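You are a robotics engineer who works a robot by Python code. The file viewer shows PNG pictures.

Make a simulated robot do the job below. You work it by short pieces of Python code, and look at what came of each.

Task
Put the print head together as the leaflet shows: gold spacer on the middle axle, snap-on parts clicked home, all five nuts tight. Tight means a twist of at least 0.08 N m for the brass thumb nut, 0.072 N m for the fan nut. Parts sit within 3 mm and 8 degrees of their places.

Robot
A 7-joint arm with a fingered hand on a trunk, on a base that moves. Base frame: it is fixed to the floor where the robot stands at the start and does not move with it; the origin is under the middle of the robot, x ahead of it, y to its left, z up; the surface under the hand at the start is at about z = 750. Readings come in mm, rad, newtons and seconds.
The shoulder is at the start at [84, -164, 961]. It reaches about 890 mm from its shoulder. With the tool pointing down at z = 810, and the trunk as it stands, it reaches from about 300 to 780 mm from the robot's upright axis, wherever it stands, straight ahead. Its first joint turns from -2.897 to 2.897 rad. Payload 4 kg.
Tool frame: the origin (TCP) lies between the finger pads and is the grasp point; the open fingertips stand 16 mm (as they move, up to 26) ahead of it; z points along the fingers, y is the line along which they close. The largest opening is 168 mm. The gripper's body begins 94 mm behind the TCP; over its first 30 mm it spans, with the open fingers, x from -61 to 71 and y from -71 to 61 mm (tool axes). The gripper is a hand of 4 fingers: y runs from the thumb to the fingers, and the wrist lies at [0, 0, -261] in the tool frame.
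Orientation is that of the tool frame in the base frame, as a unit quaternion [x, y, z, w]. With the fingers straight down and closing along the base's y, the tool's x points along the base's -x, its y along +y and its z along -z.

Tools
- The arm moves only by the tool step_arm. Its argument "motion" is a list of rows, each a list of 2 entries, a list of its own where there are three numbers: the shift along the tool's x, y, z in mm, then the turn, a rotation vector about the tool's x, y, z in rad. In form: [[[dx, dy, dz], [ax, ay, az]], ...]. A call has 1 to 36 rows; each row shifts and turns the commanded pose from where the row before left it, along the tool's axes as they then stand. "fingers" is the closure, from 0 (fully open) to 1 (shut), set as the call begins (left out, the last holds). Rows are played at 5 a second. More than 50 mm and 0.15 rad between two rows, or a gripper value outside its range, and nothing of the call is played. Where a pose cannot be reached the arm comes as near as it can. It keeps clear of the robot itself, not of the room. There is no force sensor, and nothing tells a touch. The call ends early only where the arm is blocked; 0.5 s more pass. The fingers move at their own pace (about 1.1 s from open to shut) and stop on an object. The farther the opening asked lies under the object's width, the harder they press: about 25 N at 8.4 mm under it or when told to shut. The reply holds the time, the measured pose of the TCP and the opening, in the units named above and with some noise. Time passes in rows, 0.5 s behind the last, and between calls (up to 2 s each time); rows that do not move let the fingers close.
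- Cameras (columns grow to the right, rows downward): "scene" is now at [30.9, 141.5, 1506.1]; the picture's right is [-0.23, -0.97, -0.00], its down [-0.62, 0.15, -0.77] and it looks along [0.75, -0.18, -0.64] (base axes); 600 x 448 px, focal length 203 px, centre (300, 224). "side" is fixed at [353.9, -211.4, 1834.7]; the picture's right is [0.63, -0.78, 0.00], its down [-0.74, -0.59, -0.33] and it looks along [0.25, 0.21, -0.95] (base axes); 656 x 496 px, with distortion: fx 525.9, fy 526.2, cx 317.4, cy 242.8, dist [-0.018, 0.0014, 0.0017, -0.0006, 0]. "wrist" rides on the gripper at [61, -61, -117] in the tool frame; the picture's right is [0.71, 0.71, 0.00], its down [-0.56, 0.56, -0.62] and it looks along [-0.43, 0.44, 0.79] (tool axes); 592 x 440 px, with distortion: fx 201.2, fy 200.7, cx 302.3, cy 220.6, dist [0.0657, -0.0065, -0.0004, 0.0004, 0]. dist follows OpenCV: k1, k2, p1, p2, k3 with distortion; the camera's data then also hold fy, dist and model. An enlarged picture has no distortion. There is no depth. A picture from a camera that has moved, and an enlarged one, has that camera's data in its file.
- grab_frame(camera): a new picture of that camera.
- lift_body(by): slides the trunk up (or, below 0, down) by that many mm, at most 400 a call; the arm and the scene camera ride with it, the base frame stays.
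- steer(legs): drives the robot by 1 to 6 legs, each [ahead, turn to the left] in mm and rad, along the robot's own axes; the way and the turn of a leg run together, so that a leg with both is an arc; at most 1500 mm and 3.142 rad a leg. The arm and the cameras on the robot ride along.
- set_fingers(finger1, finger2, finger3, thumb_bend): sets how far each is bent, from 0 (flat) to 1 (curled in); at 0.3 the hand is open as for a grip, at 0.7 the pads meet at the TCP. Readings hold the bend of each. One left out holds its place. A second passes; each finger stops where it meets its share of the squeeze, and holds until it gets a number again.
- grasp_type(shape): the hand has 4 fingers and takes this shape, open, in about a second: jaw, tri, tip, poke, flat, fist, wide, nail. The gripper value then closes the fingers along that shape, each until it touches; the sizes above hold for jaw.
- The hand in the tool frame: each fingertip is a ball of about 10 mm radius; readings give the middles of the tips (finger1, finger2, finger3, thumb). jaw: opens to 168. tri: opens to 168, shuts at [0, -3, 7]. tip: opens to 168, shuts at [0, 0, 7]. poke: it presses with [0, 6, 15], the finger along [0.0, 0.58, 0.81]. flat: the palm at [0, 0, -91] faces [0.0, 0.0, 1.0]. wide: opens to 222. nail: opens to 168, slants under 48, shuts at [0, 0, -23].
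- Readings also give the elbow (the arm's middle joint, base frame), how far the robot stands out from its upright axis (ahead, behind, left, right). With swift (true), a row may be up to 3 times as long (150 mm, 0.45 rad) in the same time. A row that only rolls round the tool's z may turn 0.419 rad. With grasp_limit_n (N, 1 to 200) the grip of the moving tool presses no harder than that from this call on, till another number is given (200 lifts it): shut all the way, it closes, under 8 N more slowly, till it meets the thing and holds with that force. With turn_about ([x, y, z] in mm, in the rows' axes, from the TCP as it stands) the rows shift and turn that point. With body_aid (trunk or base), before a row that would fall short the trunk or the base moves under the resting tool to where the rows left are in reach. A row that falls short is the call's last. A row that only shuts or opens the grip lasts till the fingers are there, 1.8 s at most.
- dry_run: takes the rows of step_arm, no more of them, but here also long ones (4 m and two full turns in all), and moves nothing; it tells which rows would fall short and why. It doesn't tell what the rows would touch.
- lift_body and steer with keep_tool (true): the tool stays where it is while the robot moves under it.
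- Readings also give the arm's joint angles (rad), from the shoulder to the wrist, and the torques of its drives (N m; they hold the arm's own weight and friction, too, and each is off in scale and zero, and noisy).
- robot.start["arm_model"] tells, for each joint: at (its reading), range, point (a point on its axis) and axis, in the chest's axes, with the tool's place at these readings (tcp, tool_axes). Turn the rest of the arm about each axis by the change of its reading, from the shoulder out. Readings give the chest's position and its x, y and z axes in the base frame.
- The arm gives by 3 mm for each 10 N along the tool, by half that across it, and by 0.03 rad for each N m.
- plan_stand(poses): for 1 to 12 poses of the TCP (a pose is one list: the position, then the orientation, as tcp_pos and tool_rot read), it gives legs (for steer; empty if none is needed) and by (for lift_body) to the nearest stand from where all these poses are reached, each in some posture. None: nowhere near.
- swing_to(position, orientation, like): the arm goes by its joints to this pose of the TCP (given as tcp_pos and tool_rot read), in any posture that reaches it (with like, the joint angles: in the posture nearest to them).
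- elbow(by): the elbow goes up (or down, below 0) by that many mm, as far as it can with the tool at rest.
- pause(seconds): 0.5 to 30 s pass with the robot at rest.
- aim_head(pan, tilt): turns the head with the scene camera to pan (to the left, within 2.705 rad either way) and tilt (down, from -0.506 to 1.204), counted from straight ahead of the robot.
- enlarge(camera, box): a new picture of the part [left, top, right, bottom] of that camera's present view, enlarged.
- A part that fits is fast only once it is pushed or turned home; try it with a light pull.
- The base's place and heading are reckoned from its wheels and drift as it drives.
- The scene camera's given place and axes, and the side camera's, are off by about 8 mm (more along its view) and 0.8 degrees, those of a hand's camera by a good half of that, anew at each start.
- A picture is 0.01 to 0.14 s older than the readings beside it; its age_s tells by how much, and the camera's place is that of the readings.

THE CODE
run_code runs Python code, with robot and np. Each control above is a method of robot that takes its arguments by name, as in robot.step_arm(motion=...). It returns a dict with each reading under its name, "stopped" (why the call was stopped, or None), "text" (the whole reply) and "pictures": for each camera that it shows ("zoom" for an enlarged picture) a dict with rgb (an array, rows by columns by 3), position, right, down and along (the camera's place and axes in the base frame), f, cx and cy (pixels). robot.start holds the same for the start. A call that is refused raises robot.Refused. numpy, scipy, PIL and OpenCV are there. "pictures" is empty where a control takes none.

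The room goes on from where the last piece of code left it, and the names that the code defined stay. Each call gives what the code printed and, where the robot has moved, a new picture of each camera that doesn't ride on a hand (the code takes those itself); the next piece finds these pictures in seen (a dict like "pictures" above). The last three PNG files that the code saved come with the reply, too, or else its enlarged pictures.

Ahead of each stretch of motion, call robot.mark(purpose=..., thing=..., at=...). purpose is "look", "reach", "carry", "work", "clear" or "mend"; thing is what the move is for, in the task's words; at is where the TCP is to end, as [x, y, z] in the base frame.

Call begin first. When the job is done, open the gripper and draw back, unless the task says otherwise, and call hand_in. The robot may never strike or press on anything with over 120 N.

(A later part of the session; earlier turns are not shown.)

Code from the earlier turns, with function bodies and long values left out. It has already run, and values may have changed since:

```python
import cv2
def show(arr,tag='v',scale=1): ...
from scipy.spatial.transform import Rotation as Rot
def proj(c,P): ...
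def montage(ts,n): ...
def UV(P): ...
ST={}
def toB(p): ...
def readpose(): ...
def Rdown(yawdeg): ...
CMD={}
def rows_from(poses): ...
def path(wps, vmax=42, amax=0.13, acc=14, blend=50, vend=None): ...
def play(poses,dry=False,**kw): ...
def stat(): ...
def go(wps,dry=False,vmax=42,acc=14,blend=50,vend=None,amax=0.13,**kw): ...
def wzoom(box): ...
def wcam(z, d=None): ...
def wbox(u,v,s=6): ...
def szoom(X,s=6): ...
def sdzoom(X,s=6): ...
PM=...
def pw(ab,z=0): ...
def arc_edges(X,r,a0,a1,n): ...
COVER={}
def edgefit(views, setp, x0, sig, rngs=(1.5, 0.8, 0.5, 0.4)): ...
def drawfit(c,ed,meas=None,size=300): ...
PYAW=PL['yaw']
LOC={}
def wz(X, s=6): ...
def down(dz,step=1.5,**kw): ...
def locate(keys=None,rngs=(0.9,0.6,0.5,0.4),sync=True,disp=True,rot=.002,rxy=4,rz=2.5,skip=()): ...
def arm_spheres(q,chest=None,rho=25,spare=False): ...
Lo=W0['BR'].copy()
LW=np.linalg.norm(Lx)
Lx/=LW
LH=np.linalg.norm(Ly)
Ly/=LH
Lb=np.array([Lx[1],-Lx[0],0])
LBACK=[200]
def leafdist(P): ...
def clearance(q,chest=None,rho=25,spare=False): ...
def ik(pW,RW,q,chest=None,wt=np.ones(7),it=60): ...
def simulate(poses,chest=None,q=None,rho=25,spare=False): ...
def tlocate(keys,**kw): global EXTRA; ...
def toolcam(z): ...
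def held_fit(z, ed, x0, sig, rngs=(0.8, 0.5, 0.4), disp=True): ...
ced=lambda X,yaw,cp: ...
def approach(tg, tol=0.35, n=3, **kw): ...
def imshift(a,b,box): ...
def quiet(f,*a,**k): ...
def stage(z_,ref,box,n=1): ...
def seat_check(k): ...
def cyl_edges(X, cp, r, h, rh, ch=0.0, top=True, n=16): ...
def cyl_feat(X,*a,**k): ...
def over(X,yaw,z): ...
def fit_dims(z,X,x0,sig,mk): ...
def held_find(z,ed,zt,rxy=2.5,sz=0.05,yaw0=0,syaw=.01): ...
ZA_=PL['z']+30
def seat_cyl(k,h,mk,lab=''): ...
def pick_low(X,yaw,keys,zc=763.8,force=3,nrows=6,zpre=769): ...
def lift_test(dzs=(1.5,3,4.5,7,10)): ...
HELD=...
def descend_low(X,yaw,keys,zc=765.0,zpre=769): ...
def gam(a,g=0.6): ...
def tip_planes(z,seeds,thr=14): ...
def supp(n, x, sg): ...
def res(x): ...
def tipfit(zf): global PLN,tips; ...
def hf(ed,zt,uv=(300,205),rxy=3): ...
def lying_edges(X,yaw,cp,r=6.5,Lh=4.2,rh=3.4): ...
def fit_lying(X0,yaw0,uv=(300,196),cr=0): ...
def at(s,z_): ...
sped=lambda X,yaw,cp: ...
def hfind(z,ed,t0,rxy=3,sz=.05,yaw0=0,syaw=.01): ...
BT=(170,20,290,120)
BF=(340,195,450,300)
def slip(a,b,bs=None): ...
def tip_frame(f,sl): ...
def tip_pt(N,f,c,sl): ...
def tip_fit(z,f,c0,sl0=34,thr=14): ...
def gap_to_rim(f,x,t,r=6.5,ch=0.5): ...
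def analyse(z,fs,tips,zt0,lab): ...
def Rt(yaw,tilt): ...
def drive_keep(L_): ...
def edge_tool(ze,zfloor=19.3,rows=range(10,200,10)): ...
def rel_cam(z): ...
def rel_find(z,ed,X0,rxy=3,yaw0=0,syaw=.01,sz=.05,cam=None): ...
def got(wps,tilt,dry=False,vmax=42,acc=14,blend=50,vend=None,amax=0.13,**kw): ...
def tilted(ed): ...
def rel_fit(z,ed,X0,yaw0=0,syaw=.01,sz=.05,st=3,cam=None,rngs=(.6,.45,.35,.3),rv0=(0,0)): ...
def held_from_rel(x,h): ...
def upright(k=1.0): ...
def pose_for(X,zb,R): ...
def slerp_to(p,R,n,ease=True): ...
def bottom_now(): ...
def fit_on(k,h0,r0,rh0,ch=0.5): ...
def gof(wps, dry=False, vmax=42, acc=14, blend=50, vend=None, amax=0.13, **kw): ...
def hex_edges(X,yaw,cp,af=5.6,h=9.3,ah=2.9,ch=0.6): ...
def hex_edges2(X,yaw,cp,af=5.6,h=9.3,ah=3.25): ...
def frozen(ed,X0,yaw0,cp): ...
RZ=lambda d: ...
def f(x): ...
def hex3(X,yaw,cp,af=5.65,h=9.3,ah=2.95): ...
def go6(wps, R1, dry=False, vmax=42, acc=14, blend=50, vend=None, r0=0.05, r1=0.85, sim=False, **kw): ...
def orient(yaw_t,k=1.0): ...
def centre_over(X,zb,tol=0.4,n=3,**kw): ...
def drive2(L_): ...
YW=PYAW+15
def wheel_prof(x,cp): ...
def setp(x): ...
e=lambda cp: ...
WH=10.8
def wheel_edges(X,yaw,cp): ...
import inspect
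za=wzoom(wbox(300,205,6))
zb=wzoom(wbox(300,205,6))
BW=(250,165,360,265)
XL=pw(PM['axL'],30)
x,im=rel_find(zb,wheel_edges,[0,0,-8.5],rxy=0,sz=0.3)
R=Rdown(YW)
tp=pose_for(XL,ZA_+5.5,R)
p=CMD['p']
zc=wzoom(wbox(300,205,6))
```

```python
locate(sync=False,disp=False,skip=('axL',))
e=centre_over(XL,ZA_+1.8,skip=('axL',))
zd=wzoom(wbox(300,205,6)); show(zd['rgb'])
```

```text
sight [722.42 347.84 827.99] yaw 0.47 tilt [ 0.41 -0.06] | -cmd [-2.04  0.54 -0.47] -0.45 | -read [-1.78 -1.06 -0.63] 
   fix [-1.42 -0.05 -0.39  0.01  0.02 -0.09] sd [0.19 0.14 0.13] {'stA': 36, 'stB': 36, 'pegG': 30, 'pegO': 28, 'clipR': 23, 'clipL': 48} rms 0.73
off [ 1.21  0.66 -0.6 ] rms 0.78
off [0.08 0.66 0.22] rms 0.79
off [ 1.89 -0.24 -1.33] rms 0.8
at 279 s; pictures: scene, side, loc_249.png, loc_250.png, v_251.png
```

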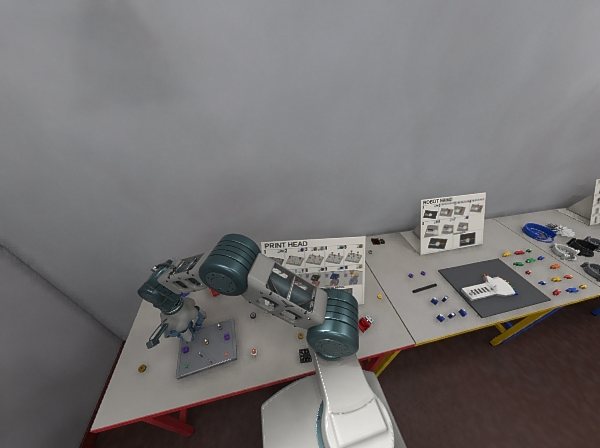

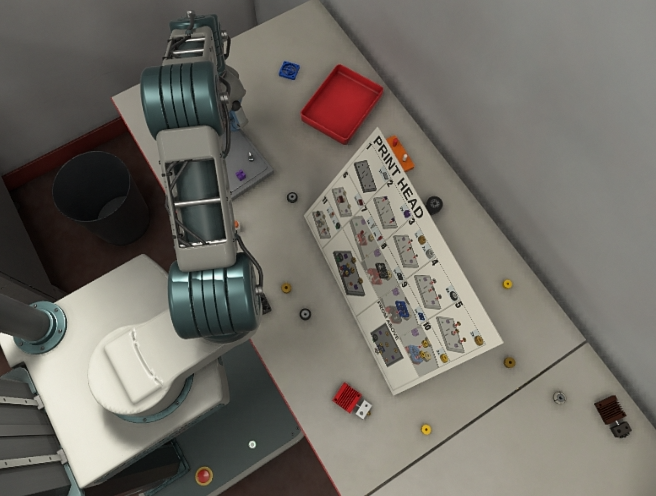

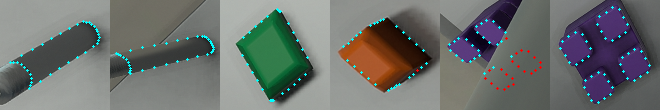

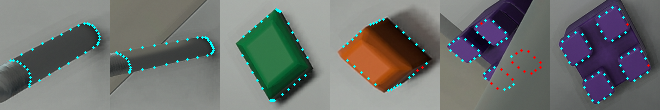

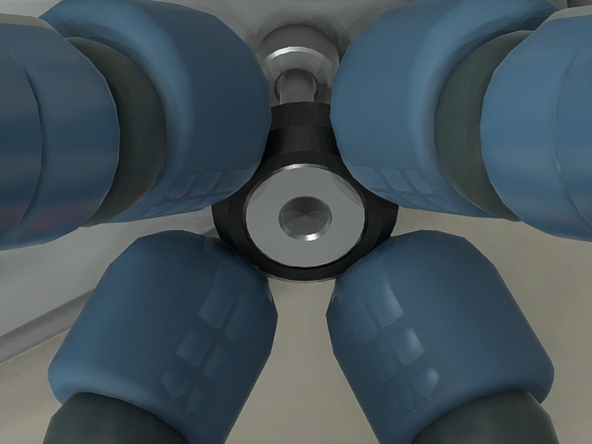

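```python
stat(); locate(sync=False,disp=True,skip=('axL',)); print('off',bottom_now()-XL); print(imshift(zb,zd,BW))
```

```text
t 278.7 read-cmd [0.87 0.43 0.69] [ 0.14 -0.42 -0.52] cmd [726.23 347.07 823.44] 0.9 w 19.5 tips [0.1, 18.7, 6.6] [-0.2, -18.6, 7.0] 
 q [-0.024, -1.114, 0.862, 1.412, 0.007, 0.864, 0.787] tau [-0.37, -0.05, -15.45, -5.23, -0.04, -0.02, 0.01] chest z 1100.2
sight [726.23 347.06 823.39] yaw 0.49 tilt [ 0.36 -0.07] | -cmd [ 0.01 -0.02 -0.04] -0.43 | -read [-0.86 -0.45 -0.73] 
   fix [-1.62 -0.44 -0.23 -0.18 -0.02 -0.13] sd [0.18 0.13 0.13] {'stA': 36, 'stB': 36, 'pegG': 30, 'pegO': 28, 'clipR': 30, 'clipL': 47} rms 0.78
off [ 1.9  -0.26  0.43]
(array([-0.57, -0.18], dtype=float32), 0.9404284358024597)
at 279 s; pictures: loc_252.png
```

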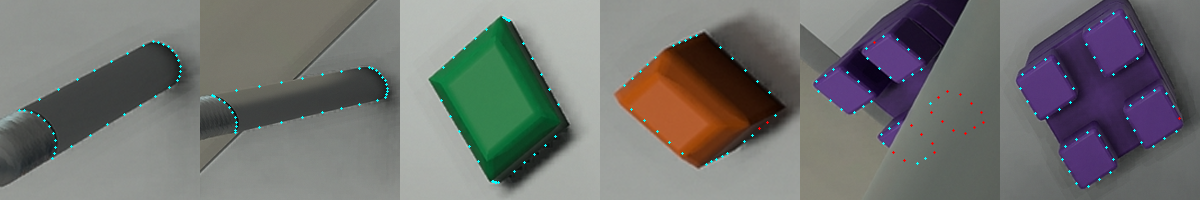

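```python
p=CMD['p'].copy(); R=CMD['R']
play([(p+[-0.9,0.1,0],R),(p+[-1.6,0.2,-0.3],R),(p+[-1.6,0.2,-1.3],R),(p+[-1.6,0.2,-2.6],R)]); stat()
locate(sync=False,disp=False,skip=('axL',)); print('off',bottom_now()-XL)
ze=wzoom(wbox(300,205,6)); print(imshift(zb,ze,BW)); show(ze['rgb'])
```

```text
t 279.8 read-cmd [1.67 1.43 0.89] [ 0.06 -0.33 -0.36] cmd [724.63 347.27 820.84] 0.9 w 19.6 tips [0.1, 18.7, 6.6] [-0.2, -18.6, 7.0] 
 q [-0.023, -1.121, 0.862, 1.419, 0.007, 0.855, 0.792] tau [-0.61, 0.03, -14.35, -4.77, 0.0, -0.06, 0.02] chest z 1100.2
sight [723.43 347.68 821.5 ] yaw 0.49 tilt [ 0.42 -0.04] | -cmd [-1.2   0.41  0.67] -0.43 | -read [-2.87 -1.02 -0.22] 
   fix [-1.84 -1.28 -0.25 -0.05 -0.07 -0.15] sd [0.2  0.13 0.12] {'stA': 36, 'stB': 36, 'pegG': 30, 'pegO': 29, 'clipR': 26, 'clipL': 48} rms 0.78
off [-0.89  0.38 -1.46]
(array([-0.54,  1.38], dtype=float32), 0.9213857650756836)
at 280 s; pictures: scene, side, loc_253.png, v_254.png
```

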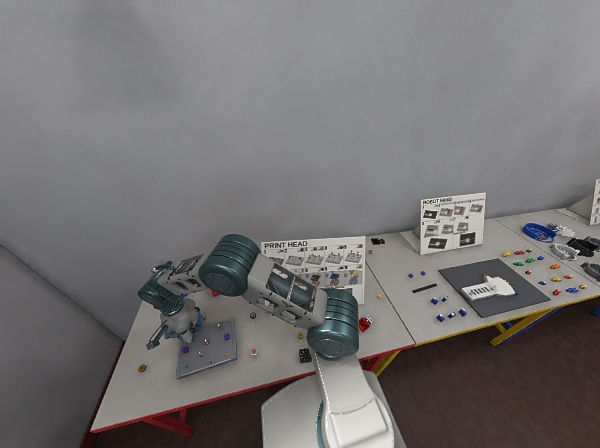

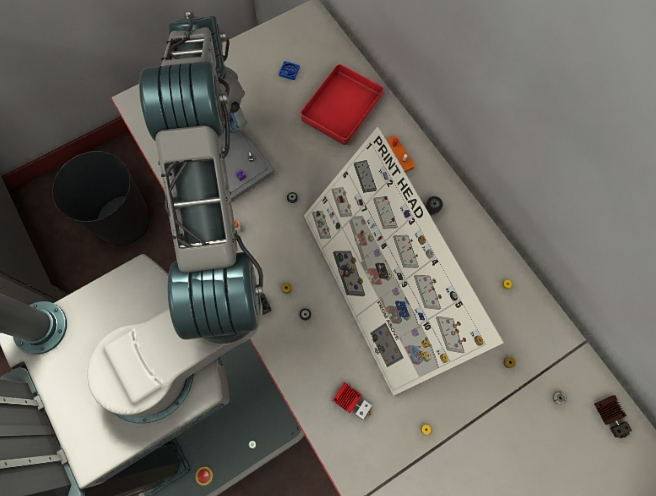

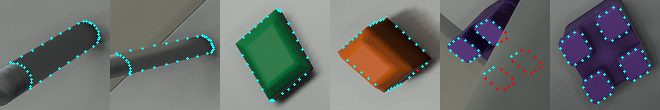

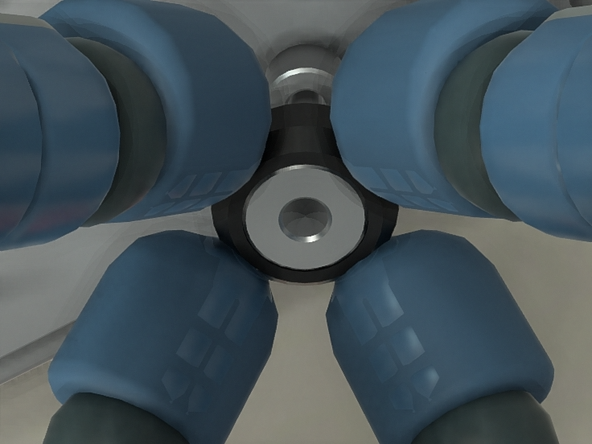

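```python
p=CMD['p'].copy(); R=CMD['R']
play([(p+[0.4,-0.2,0],R),(p+[0.7,-0.35,-0.3],R),(p+[0.7,-0.35,-1.0],R)]); stat()
locate(sync=False,disp=False,skip=('axL',)); print('off',bottom_now()-XL)
ze=wzoom(wbox(300,205,6)); print(imshift(zb,ze,BW)); show(ze['rgb'])
```

```text
t 280.6 read-cmd [ 1.17 -0.22  1.99] [-0.02 -0.25 -0.52] cmd [725.33 346.92 819.84] 0.9 w 19.1 tips [0.1, 18.7, 6.6] [-0.2, -18.6, 7.0] 
 q [-0.024, -1.117, 0.864, 1.417, 0.007, 0.855, 0.791] tau [-0.56, -0.22, -15.16, -5.18, -0.05, -0.06, 0.03] chest z 1100.2
sight [724.59 347.15 820.95] yaw 0.48 tilt [ 0.39 -0.08] | -cmd [-0.74  0.23  1.11] -0.44 | -read [-1.91  0.44 -0.88] 
   fix [-2.32  0.38  1.38 -0.11 -0.05 -0.22] sd [0.19 0.13 0.12] {'stA': 36, 'stB': 35, 'pegG': 30, 'pegO': 28, 'clipR': 29, 'clipL': 48} rms 0.77
off [ 0.26 -0.17 -2.02]
(array([-1.19, -0.18], dtype=float32), 0.9432820081710815)
at 281 s; pictures: scene, side, loc_255.png, v_256.png
```

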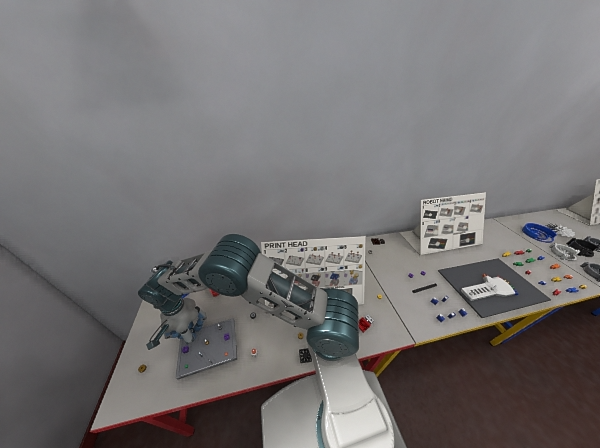

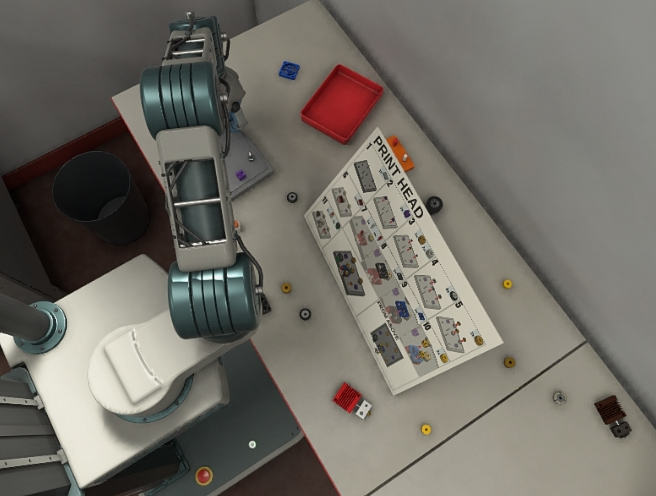

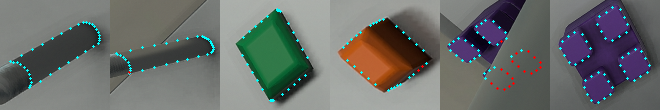

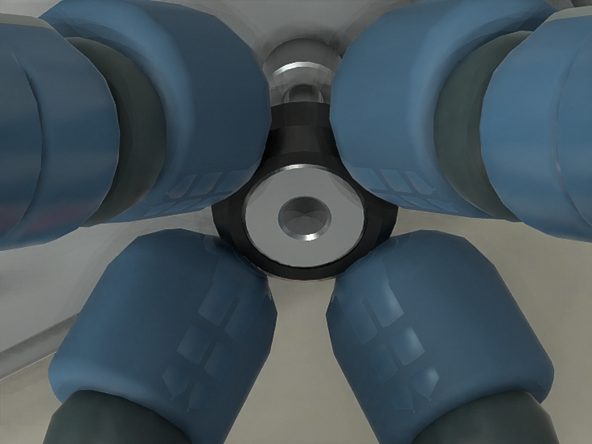

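```python
CMD['p']=LOC['p'].copy()
down(9,step=2.25)
locate(sync=False,disp=False,skip=('axL',)); print('off',bottom_now()-XL)
ze=wzoom(wbox(300,205,6)); print(imshift(zb,ze,BW)); show(ze['rgb'])
```

```text
t 281.7 read-cmd [ 1.51 -0.03  0.78] [-0.02 -0.25 -0.52] cmd [724.59 347.15 811.95] 0.9 w 19.1 tips [0.1, 18.7, 6.6] [-0.2, -18.6, 7.0] 
 q [-0.026, -1.114, 0.883, 1.417, 0.007, 0.838, 0.789] tau [-0.12, -0.16, -15.35, -4.81, -0.01, -0.06, 0.02] chest z 1100.2
sight [724.71 347.22 812.49] yaw 0.49 tilt [ 0.38 -0.07] | -cmd [0.12 0.07 0.54] -0.43 | -read [-1.39  0.11 -0.23] 
   fix [-1.7   0.12  0.43 -0.07 -0.01 -0.14] sd [0.16 0.11 0.12] {'stA': 36, 'stB': 36, 'pegG': 30, 'pegO': 25, 'clipR': 31, 'clipL': 47} rms 0.72
off [  0.38  -0.09 -10.48]
(array([-0.88, -0.38], dtype=float32), 0.8669419884681702)
at 282 s; pictures: scene, side, loc_257.png, v_258.png
```

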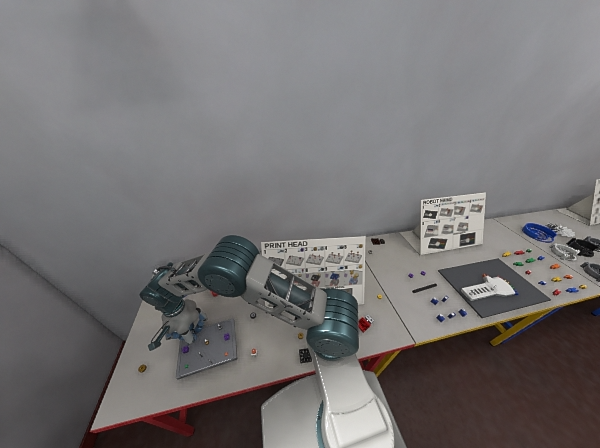

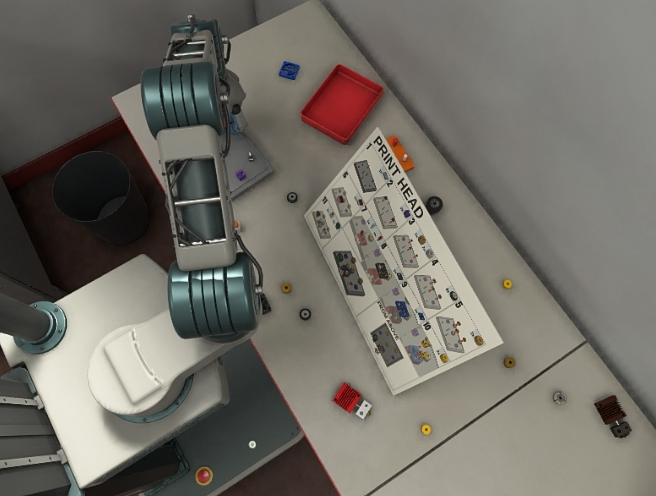

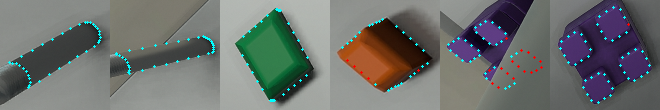

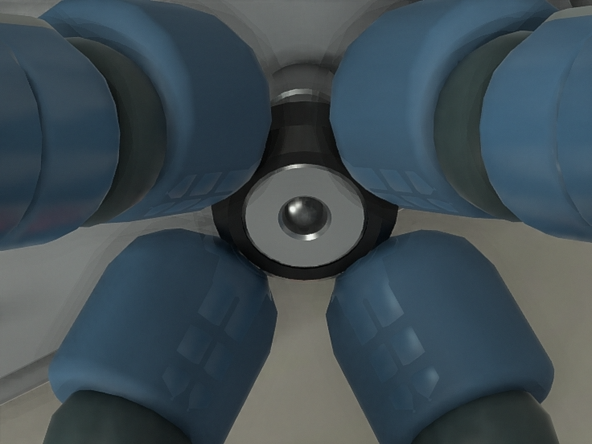

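```python
CMD['p']=LOC['p'].copy()
p=CMD['p'].copy(); R=CMD['R']
play([(p+[-0.2*k,0,-d],R) for k,d in ((.3,2.5),(.6,5),(1,7.3),(1,9.2),(1,10.3),(1,10.9))]); stat()
locate(sync=False,disp=False,skip=('axL',)); print('off',bottom_now()-XL)
ze=wzoom(wbox(300,205,6)); print(imshift(zb,ze,(250,225,360,280))); show(ze['rgb'])
```

```text
t 283.4 read-cmd [ 0.39 -1.4   0.23] [-0.02 -0.25 -0.52] cmd [724.51 347.22 801.59] 0.9 w 19.2 tips [0.1, 18.7, 6.6] [-0.2, -18.6, 7.0] 
 q [-0.026, -1.114, 0.906, 1.419, 0.005, 0.812, 0.789] tau [-0.26, -0.24, -15.22, -4.44, -0.05, 0.26, 0.02] chest z 1100.2
sight [724.32 346.33 801.2 ] yaw 0.49 tilt [ 0.38 -0.04] | -cmd [-0.19 -0.89 -0.39] -0.43 | -read [-0.59  0.51 -0.62] 
   fix [-0.69  0.55  0.48 -0.05 -0.01 -0.16] sd [0.15 0.1  0.11] {'stA': 36, 'stB': 36, 'pegG': 30, 'pegO': 24, 'clipR': 32, 'clipL': 47} rms 0.75
off [ -0.01  -0.97 -21.77]
(array([-0.42, -0.59], dtype=float32), 0.6683290004730225)
at 283 s; pictures: scene, side, loc_259.png, v_260.png
```

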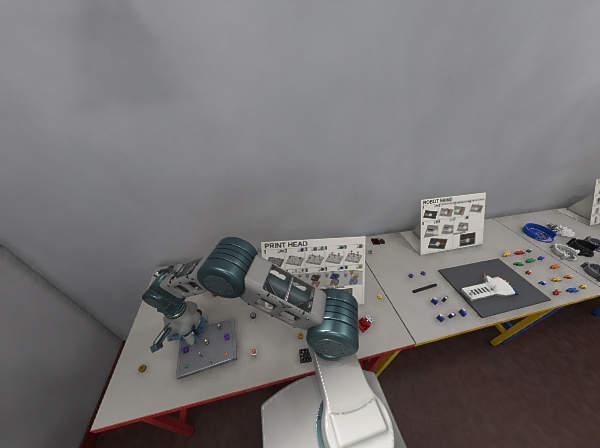

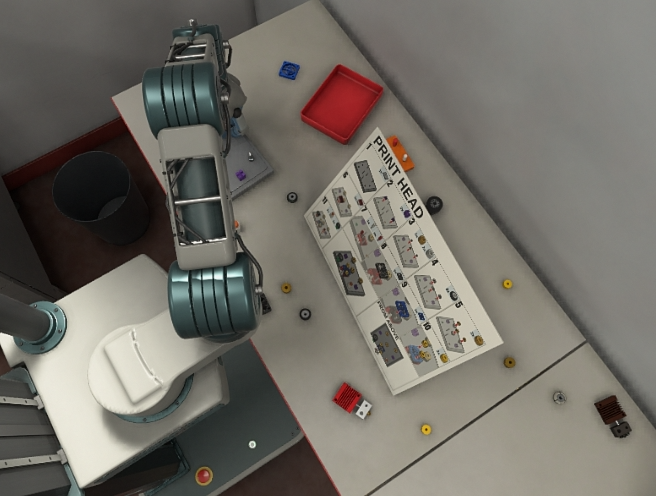

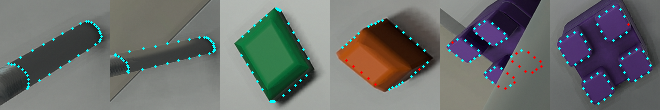

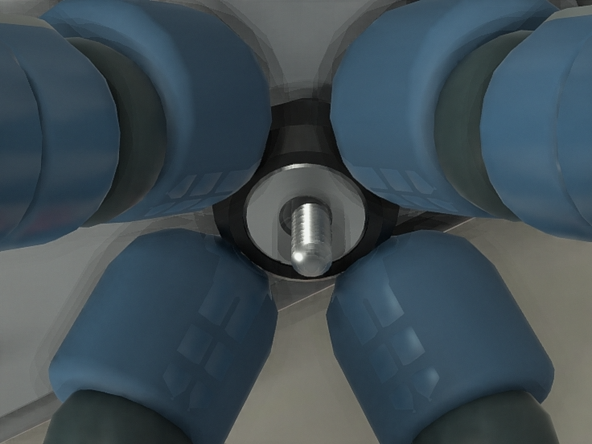

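```python
robot.mark(purpose='clear',thing='first wheel',at=list(toB(CMD['p']+[0,0,5])))
p=CMD['p'].copy(); R=CMD['R']
play([(p,R),(p+[0,0,1],R),(p+[0,0,4],R)],fingers=0.76); stat()
locate(sync=False,disp=False,skip=('axL',))
ze=wzoom(wbox(300,205,6)); show(ze['rgb'])
```

```text
t 285.0 read-cmd [ 0.69 -1.   -0.77] [-0.02 -0.25 -0.52] cmd [724.51 347.22 805.59] 0.9 w 39.7 tips [0.1, 30.3, 6.6] [-0.3, -30.3, 6.8] 
 q [-0.028, -1.114, 0.899, 1.421, 0.005, 0.817, 0.789] tau [-0.72, 0.12, -15.68, -5.09, -0.01, 0.07, 0.03] chest z 1100.2
sight [724.   346.29 803.95] yaw 0.5 tilt [ 0.4  -0.07] | -cmd [-0.51 -0.94 -1.64] -0.42 | -read [-1.2   0.06 -0.88] 
   fix [-1.44 -0.02 -0.13 -0.13  0.01 -0.14] sd [0.17 0.14 0.11] {'stA': 36, 'stB': 36, 'pegG': 30, 'pegO': 24, 'clipR': 4, 'clipL': 47} rms 0.66
at 285 s; pictures: scene, side, loc_261.png, v_262.png
```

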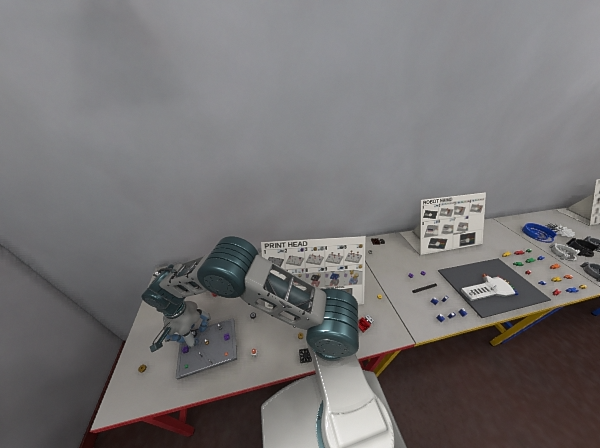

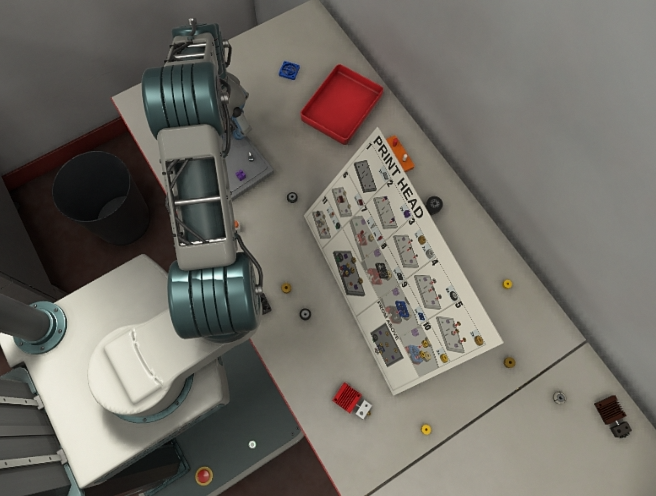

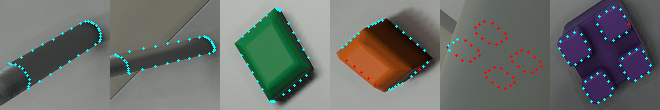

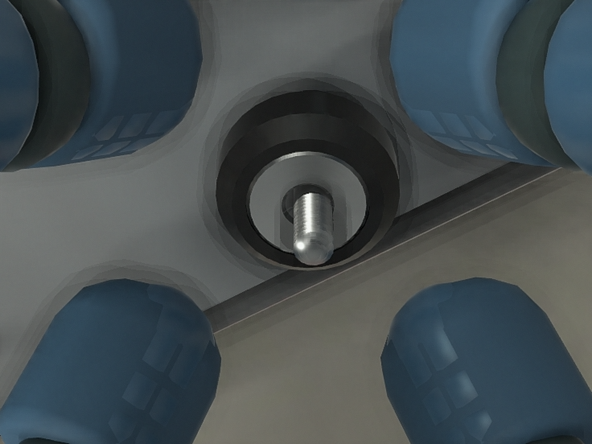

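```python
def wheel_seat(k,tilt=True):
    X=pw(PM[k],20); z=wz(X-[0,0,3]); st_={}
    def ed(X,yaw,cp):
        d=(cp-X)[:2]; a=np.arctan2(d[1],d[0])
        parts=[arc_edges(X,7.73,a-2.5,a+2.5,22),arc_edges(X-[0,0,8.3],12.0,a-1.3,a+1.3,14),arc_edges(X-[0,0,2.3],12.0,a+1.9,a+2*np.pi-1.9,12)]
        P=np.concatenate([q[0] for q in parts]); return P,np.concatenate([q[1] for q in parts]),np.ones(len(P),bool)
    et=tilted(ed)
    def setp(x): st_['x']=x
    e=lambda cp: et(X+st_['x'][:3],0,cp,st_['x'][3:5])
    x,s,meas=edgefit([((lambda x:z),e,False)],setp,np.zeros(5),np.array([.5,.5,3,2,2]),rngs=(1.2,.7,.5,.35)); print(k,'wheel offset from top=20',x,'n',meas[0][2].sum(),'rms',np.sqrt(np.mean(s.fun**2)).round(2)); return x,drawfit(z,e,meas[0],500)
x,im=wheel_seat('axL')
z=wz(pw(PM['axL'],25)); uv=proj(z,np.array([pw(PM['axL'],h) for h in (20,27.5,30)])); I=z['rgb'].copy()
for u,v in uv: cv2.circle(I,(int(u),int(v)),2,(255,0,0),-1)
show(montage([im,cv2.resize(I,(666,500))],2))
```

```text
axL wheel offset from top=20 [-0.3  -0.77 -1.12  1.25 -1.28] n 46 rms 0.82
at 285 s; pictures: v_263.png
```

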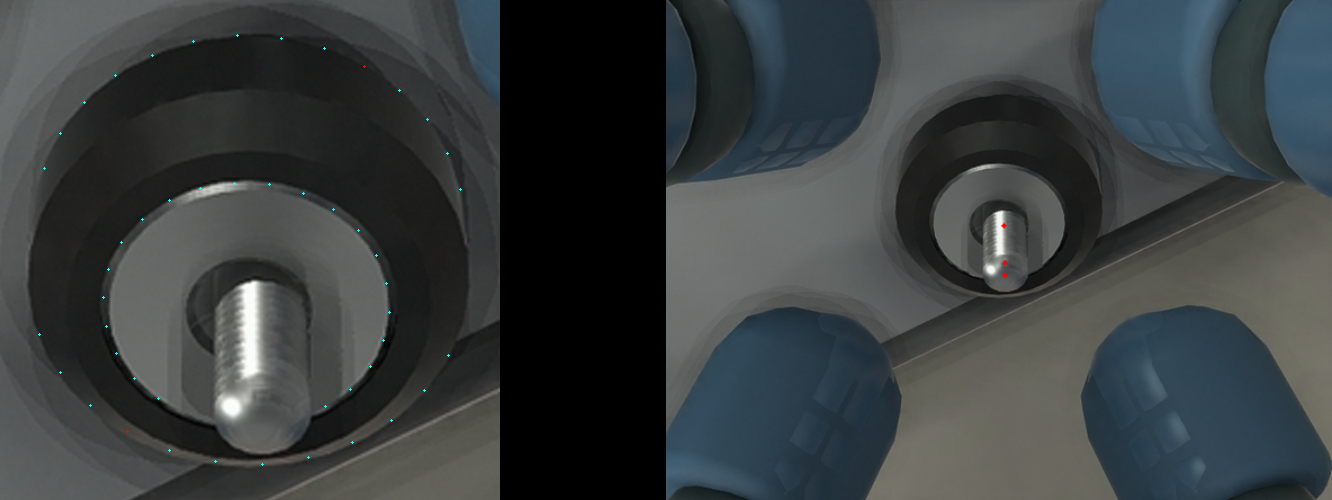

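```python
COVER['axL']=20.5
W2=np.array([693.5,135.2,758.2]); YW2=PYAW-15
CMD['p']=LOC['p'].copy(); p=CMD['p']
wps=[(np.r_[p[:2],842],YW),(np.r_[W2[:2],842],YW2),(np.r_[W2[:2],790],YW2)]
ps=path(wps,vmax=42,acc=12,blend=35); print(len(ps)); simulate(ps+[(np.r_[W2[:2],767],Rdown(YW2))])
print(robot.dry_run(motion=rows_from(ps))['text']); print(UV(W2))
```

```text
10
sim: end q [ 0.4  -1.25  0.77  1.88  0.    0.49  1.02] err 0.0 min clearance (arm-leaf, arm-wall, hand-leaf, hand-wall) [ 55. 288.   3. 283.] at end [ 55. 288.   3. 283.]
every row is in reach
fingertips at the last pose, as now bent (base frame): [[708.0, 165.0, 785.0], [720.0, 125.0, 785.0], [679.0, 114.0, 785.0], [667.0, 155.0, 785.0]]
[609.3  357.74]
at 285 s; pictures: scene, side
```

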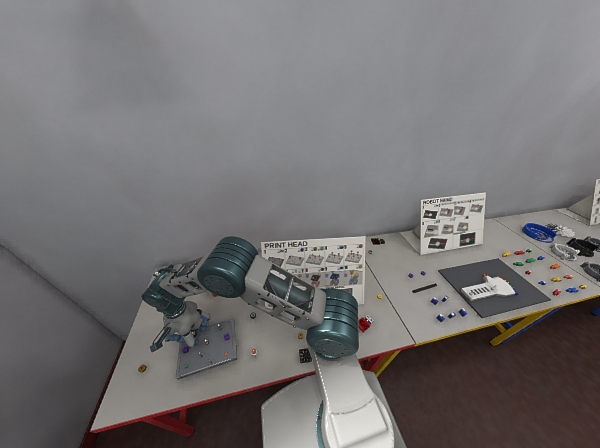

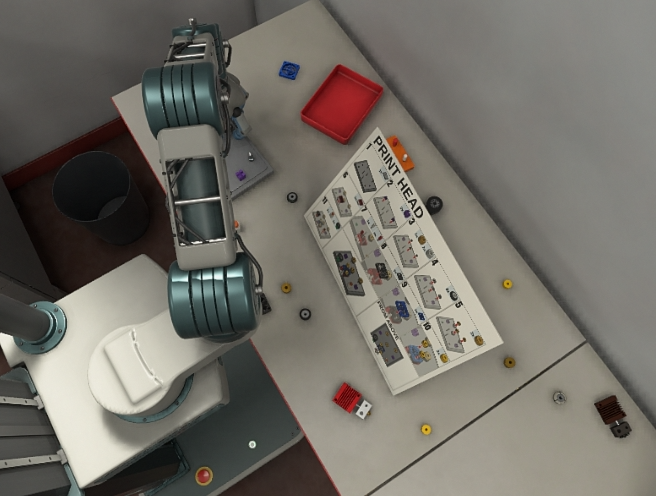

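```python
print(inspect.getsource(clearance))
q=np.array([0.4,-1.25,0.77,1.88,0,0.49,1.02])
for yw in range(-60,50,10):
    qq,e=ik(np.r_[W2[:2],767],Rdown(yw),q,None); print(yw,clearance(qq,None,25,False),clearance(qq,None,30,False))
show(sdzoom(np.r_[W2[:2],760],4)['rgb'] if False else seen['side']['rgb'])
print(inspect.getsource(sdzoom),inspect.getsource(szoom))
```

```text
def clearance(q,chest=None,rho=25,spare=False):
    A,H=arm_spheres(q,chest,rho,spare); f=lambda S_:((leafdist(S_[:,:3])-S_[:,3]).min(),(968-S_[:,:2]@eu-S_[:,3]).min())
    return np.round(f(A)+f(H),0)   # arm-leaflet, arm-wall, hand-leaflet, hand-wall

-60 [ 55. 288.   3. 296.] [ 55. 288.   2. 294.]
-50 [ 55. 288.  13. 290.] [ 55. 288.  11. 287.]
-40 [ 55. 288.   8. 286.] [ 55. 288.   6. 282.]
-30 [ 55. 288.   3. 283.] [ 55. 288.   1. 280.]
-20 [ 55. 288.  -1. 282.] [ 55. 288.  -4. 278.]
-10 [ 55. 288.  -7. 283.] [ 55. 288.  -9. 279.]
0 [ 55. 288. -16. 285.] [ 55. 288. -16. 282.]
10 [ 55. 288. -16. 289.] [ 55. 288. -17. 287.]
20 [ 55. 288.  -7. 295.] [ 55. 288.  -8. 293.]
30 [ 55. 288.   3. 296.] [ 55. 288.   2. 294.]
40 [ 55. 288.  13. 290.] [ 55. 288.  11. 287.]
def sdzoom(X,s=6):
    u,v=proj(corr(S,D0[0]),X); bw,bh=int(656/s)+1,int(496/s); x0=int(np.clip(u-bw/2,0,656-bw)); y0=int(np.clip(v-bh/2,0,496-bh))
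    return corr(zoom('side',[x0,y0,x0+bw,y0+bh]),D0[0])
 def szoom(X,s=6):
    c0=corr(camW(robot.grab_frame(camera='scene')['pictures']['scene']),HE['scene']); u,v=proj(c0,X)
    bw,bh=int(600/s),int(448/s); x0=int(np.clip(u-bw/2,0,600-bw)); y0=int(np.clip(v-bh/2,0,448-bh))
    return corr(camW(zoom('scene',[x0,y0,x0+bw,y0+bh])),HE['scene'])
at 285 s; pictures: v_264.png
```

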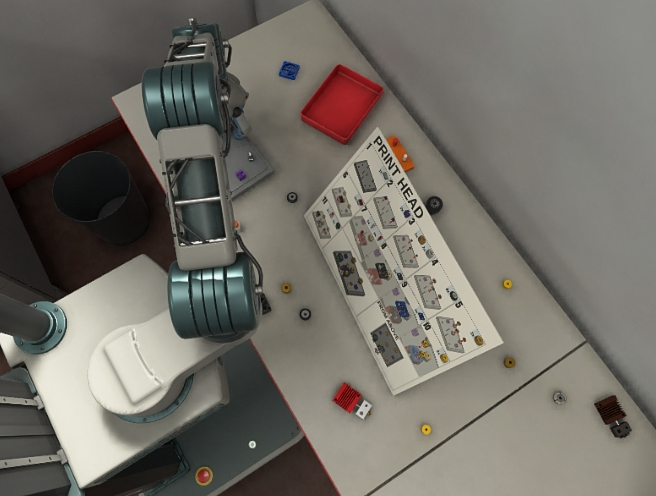

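```python
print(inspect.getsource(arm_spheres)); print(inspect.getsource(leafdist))
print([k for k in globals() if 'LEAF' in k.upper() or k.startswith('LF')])
a=sdzoom(np.r_[W2[:2]+[40,-50],830],3); b=szoom(np.r_[W2[:2]+[40,-50],830],4)
show(montage([a['rgb'],b['rgb']],2))
```

```text
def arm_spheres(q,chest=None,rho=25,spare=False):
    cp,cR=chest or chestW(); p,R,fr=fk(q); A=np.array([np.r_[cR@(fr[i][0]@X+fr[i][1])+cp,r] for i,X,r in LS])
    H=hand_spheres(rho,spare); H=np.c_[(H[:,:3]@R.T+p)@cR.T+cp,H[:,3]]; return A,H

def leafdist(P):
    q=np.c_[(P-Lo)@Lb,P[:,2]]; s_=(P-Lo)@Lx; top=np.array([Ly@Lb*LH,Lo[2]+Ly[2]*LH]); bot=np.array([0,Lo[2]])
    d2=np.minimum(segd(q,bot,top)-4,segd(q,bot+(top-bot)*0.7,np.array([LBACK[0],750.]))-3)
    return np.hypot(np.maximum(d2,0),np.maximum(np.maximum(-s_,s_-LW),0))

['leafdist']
at 285 s; pictures: v_265.png
```

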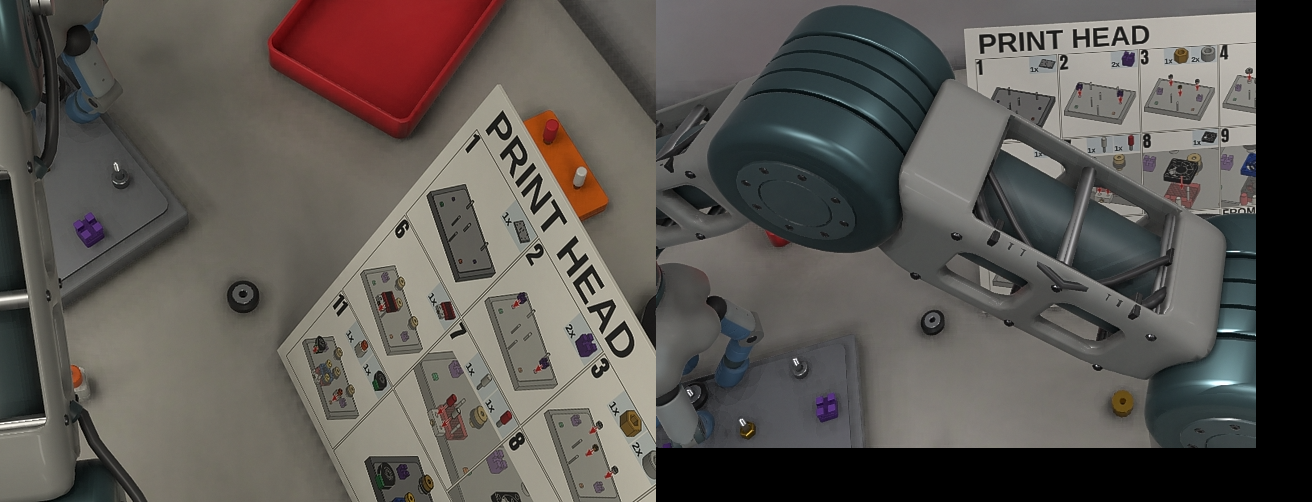

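```python
print(Lo,Lx,Ly,Lb,LW,LH,LBACK)
I=a['rgb'].copy()
for P in [Lo,Lo+Lx*LW,Lo+Ly*LH,Lo+Lx*LW+Ly*LH,np.r_[W2[:2],758.5]]:
    u,v=proj(a,P); cv2.circle(I,(int(u),int(v)),3,(0,0,255),-1)
show(I)
for yw in (-56,-52,-48,-44):
    out=[]
    for zz in (842,820,800,780,767):
        qq,e=ik(np.r_[W2[:2],zz],Rdown(yw),q,None); out.append(clearance(qq,None,30,False)[2])
    print(yw,out)
```

```text
[ 492.12 -289.    753.09] [0.44 0.9  0.  ] [ 0.45 -0.22  0.87] [ 0.9  -0.44  0.  ] 419.9697558974037 300.381446419563 [192]
-56 [np.float64(6.0), np.float64(1.0), np.float64(1.0), np.float64(3.0), np.float64(6.0)]
-52 [np.float64(8.0), np.float64(5.0), np.float64(5.0), np.float64(7.0), np.float64(10.0)]
-48 [np.float64(11.0), np.float64(9.0), np.float64(9.0), np.float64(11.0), np.float64(10.0)]
-44 [np.float64(15.0), np.float64(13.0), np.float64(13.0), np.float64(13.0), np.float64(8.0)]
at 285 s; pictures: v_266.png
```

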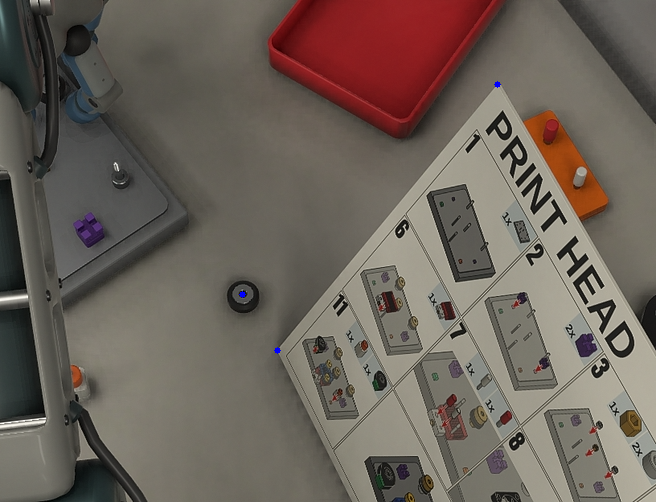

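```python
YW2=-45.
robot.mark(purpose='reach',thing='second wheel',at=list(toB(np.r_[W2[:2],767.])))
p=CMD['p']
wps=[(np.r_[p[:2],842],YW),(np.r_[W2[:2]+[-6,30],842],YW2),(np.r_[W2[:2]+[-1,3],792],YW2)]
ps=path(wps,vmax=40,acc=12,blend=35,vend=5); simulate(ps,rho=30)
play(ps); stat()
w=robot.grab_frame(camera='wrist')['pictures']['wrist']; z=wzoom(wbox(300,190,6))
show(montage([w['rgb'],z['rgb']],2))
```

```text
sim: end q [ 0.39 -1.25  0.69  1.91  0.    0.55  1.31] err 0.0 min clearance (arm-leaf, arm-wall, hand-leaf, hand-wall) [ 69. 290.  15. 287.] at end [ 69. 290.  15. 287.]
t 287.8 read-cmd [0.08 0.19 1.02] [-0.28 -0.4  -0.37] cmd [692.5 138.2 792. ] -45.0 w 39.7 tips [0.1, 30.3, 6.6] [-0.3, -30.3, 6.8] 
 q [0.38, -1.239, 0.672, 1.927, 0.009, 0.539, 1.309] tau [-0.08, -0.55, -12.6, -3.49, 0.1, -0.09, 0.07] chest z 1098.4
at 288 s; pictures: scene, side, v_267.png
```

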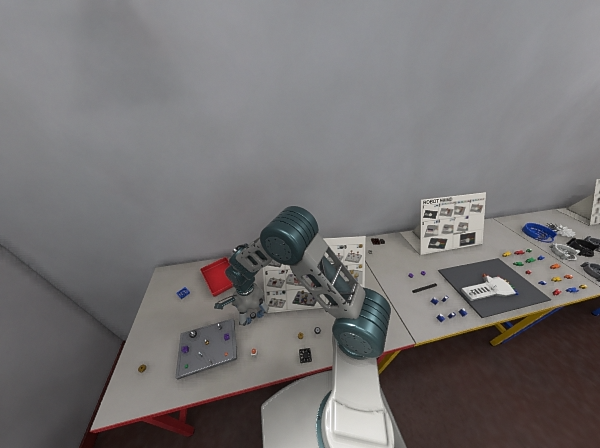

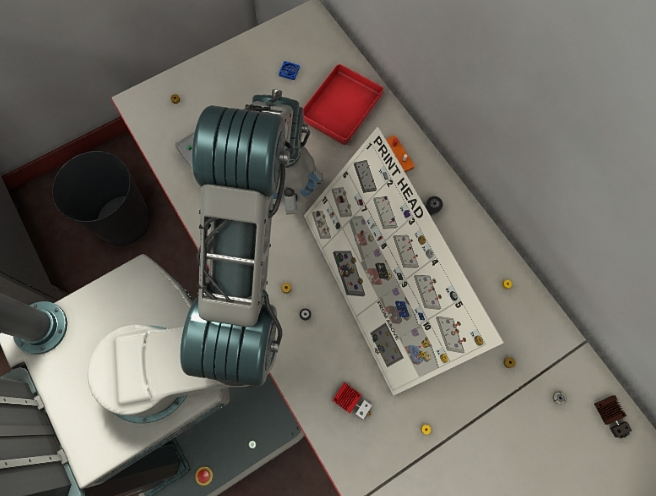

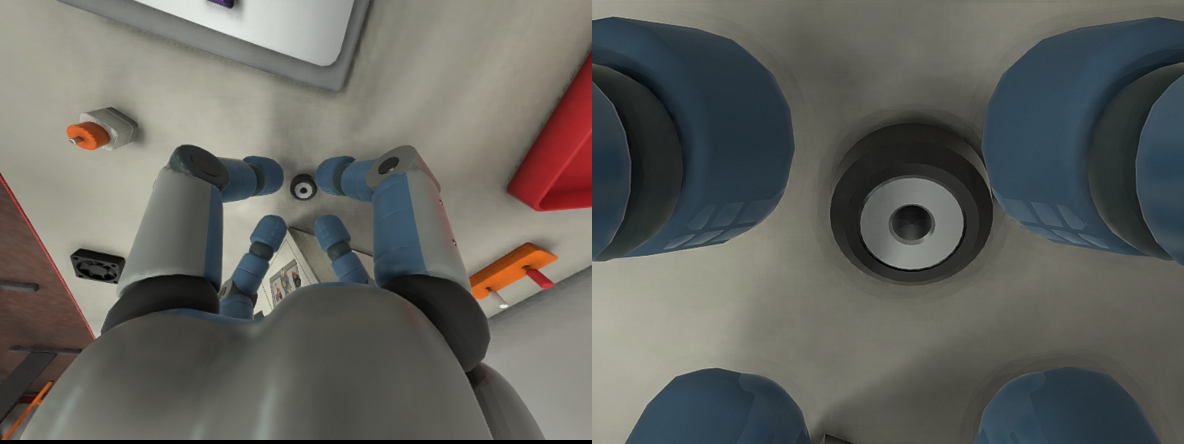

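```python
KEEP={}
KEEP['probe1']=wcam(wzoom(wbox(103,128,6))); KEEP['pins1']=wcam(wzoom(wbox(515,275,5))); KEEP['fan1']=wcam(wzoom(wbox(98,265,6)))
rz=758.4-readpose()[0][2]; print(rz)
x,im=rel_find(z,wheel_edges,[2,-3,rz],rxy=5,sz=0.4)
show(montage([KEEP['probe1']['rgb'],KEEP['pins1']['rgb'],KEEP['fan1']['rgb'],im],2))
```

```text
-34.61753015080217
rel [  2.32  -1.98 -34.7    0.  ] along tool [ 0.24  3.04 34.7 ] n 46 rms 1.02
at 288 s; pictures: v_268.png
```

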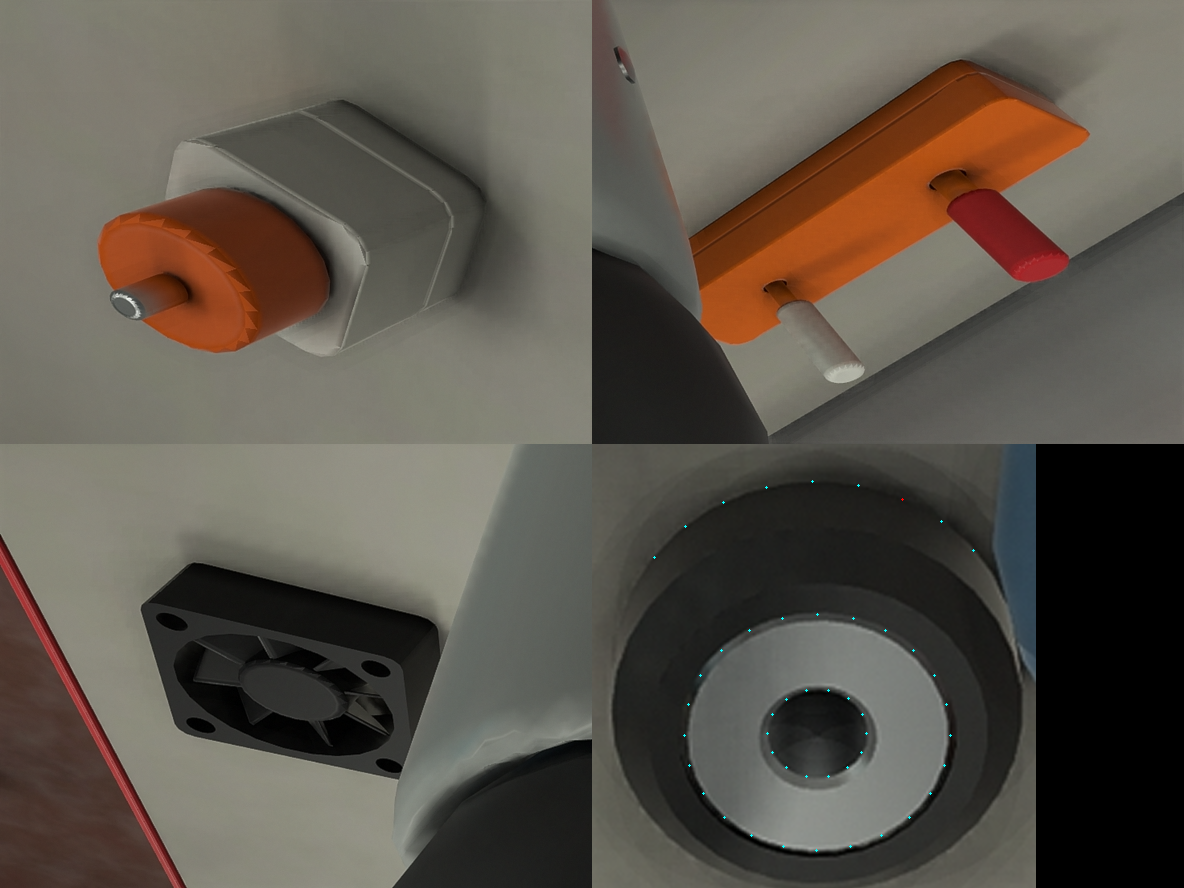

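```python
p=CMD['p'].copy(); R=CMD['R']; d=np.r_[x[:2],x[2]+8.6]
play([(p+[d[0]*a,d[1]*a,d[2]*b],R) for a,b in ((.35,.2),(.75,.5),(1,.76),(1,.92),(1,1))],fingers=0.78); stat()
z=wzoom(wbox(300,205,6)); rz=758.4-readpose()[0][2]; print(rz)
x,im=rel_find(z,wheel_edges,[0,0,-8.6],rxy=3,sz=0.7); show(montage([z['rgb'],im],2)); print(ST['fingertips'])
```

```text
t 289.2 read-cmd [0.96 1.79 1.21] [-0.28 -0.4  -0.37] cmd [694.82 136.22 765.9 ] -45.0 w 34.8 tips [-0.2, 28.0, 7.6] [-0.1, -28.2, 7.5] 
 q [0.422, -1.285, 0.778, 1.864, 0.01, 0.496, 1.312] tau [-0.49, 0.29, -13.07, -3.72, -0.02, -0.03, 0.04] chest z 1102.0
-8.717769185092834
rel [ 0.39 -2.32 -8.56  0.  ] along tool [-1.36  1.92  8.56] n 43 rms 1.07
[[28.6, -0.1, 6.4], [-0.2, 28.0, 7.6], [-28.3, -0.6, 7.1], [-0.1, -28.2, 7.5]]
at 289 s; pictures: scene, side, v_269.png
```

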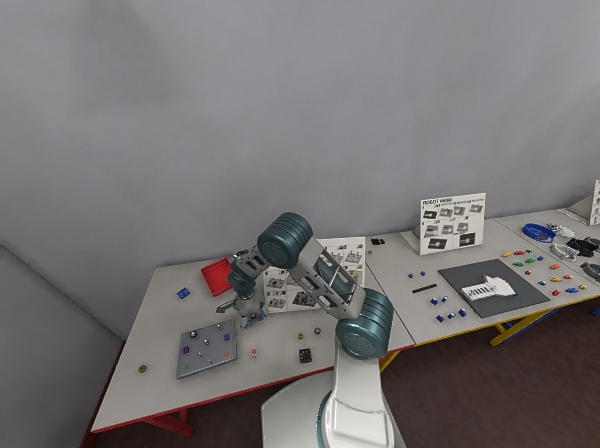

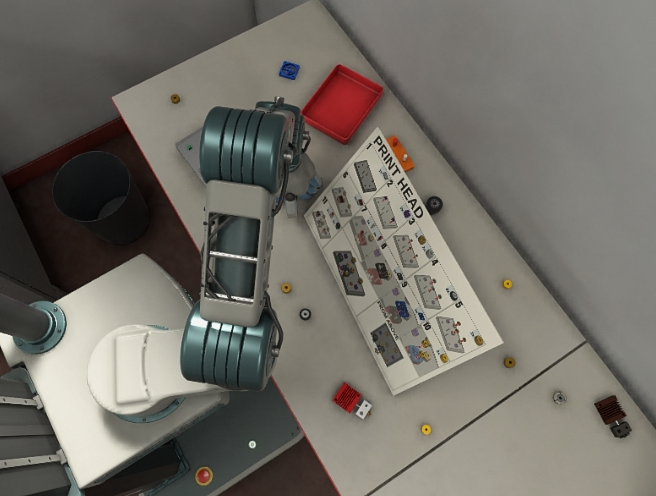

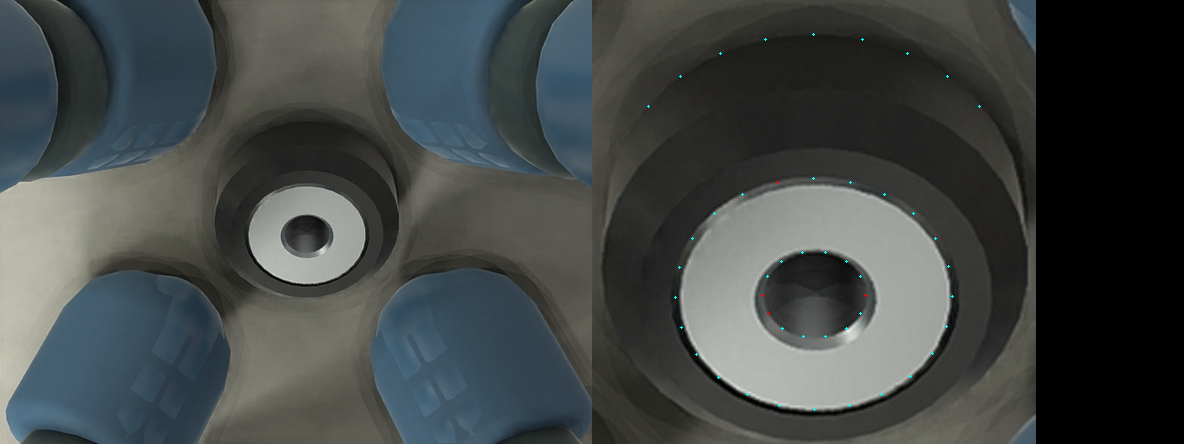

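```python
p=CMD['p']+[0.3,-1.9,-0.6]
play(slerp_to(p,CMD['R'],2)+[(p,CMD['R'])]*5,fingers=1.0,grasp_limit_n=7); stat(); print(ST['fingertips'],ST['bend'])
za=wzoom(wbox(300,205,6))
robot.mark(purpose='carry',thing='second wheel',at=list(toB(pw(PM['axR'],29))))
play([(p+[0,0,d],CMD['R']) for d in (1,2.5,4.5,7)]); stat(); print(ST['fingertips'],ST['bend'])
zb=wzoom(wbox(300,205,6)); print(imshift(za,zb,BW))
x,im=rel_fit(zb,wheel_edges,[0,0,-8.5],sz=0.5); show(montage([za['rgb'],zb['rgb'],im],3))
```

```text
t 290.7 read-cmd [0.57 1.59 3.11] [-0.18 -0.35 -0.37] cmd [695.12 134.32 765.3 ] -45.0 w 16.6 tips [0.2, 19.6, 6.7] [0.0, -17.2, 7.0] 
 q [0.426, -1.281, 0.78, 1.864, 0.009, 0.494, 1.307] tau [0.0, 0.09, -12.46, -2.9, 0.31, 0.0, 0.03] chest z 1102.0
[[19.1, -0.3, 6.0], [0.2, 19.6, 6.7], [-19.2, 0.1, 6.7], [0.0, -17.2, 7.0]] [0.66, 0.65, 0.66, 0.67]
t 291.9 read-cmd [-1.13  0.79  2.11] [-0.28 -0.4  -0.37] cmd [695.12 134.32 772.3 ] -45.0 w 16.7 tips [0.2, 19.6, 6.7] [0.0, -17.2, 7.0] 
 q [0.428, -1.283, 0.759, 1.873, 0.01, 0.508, 1.306] tau [-0.65, 0.17, -13.34, -3.75, 0.0, 0.07, 0.03] chest z 1102.0
[[19.1, -0.3, 6.0], [0.2, 19.6, 6.7], [-19.2, 0.1, 6.7], [0.0, -17.2, 7.0]] [0.66, 0.65, 0.65, 0.67]
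(array([ 0.11, -0.12], dtype=float32), 0.9894574284553528)
rel [ 0.43 -1.07 -8.33 -0.    0.35 -2.22] n 32 rms 0.77
at 292 s; pictures: scene, side, v_270.png
```

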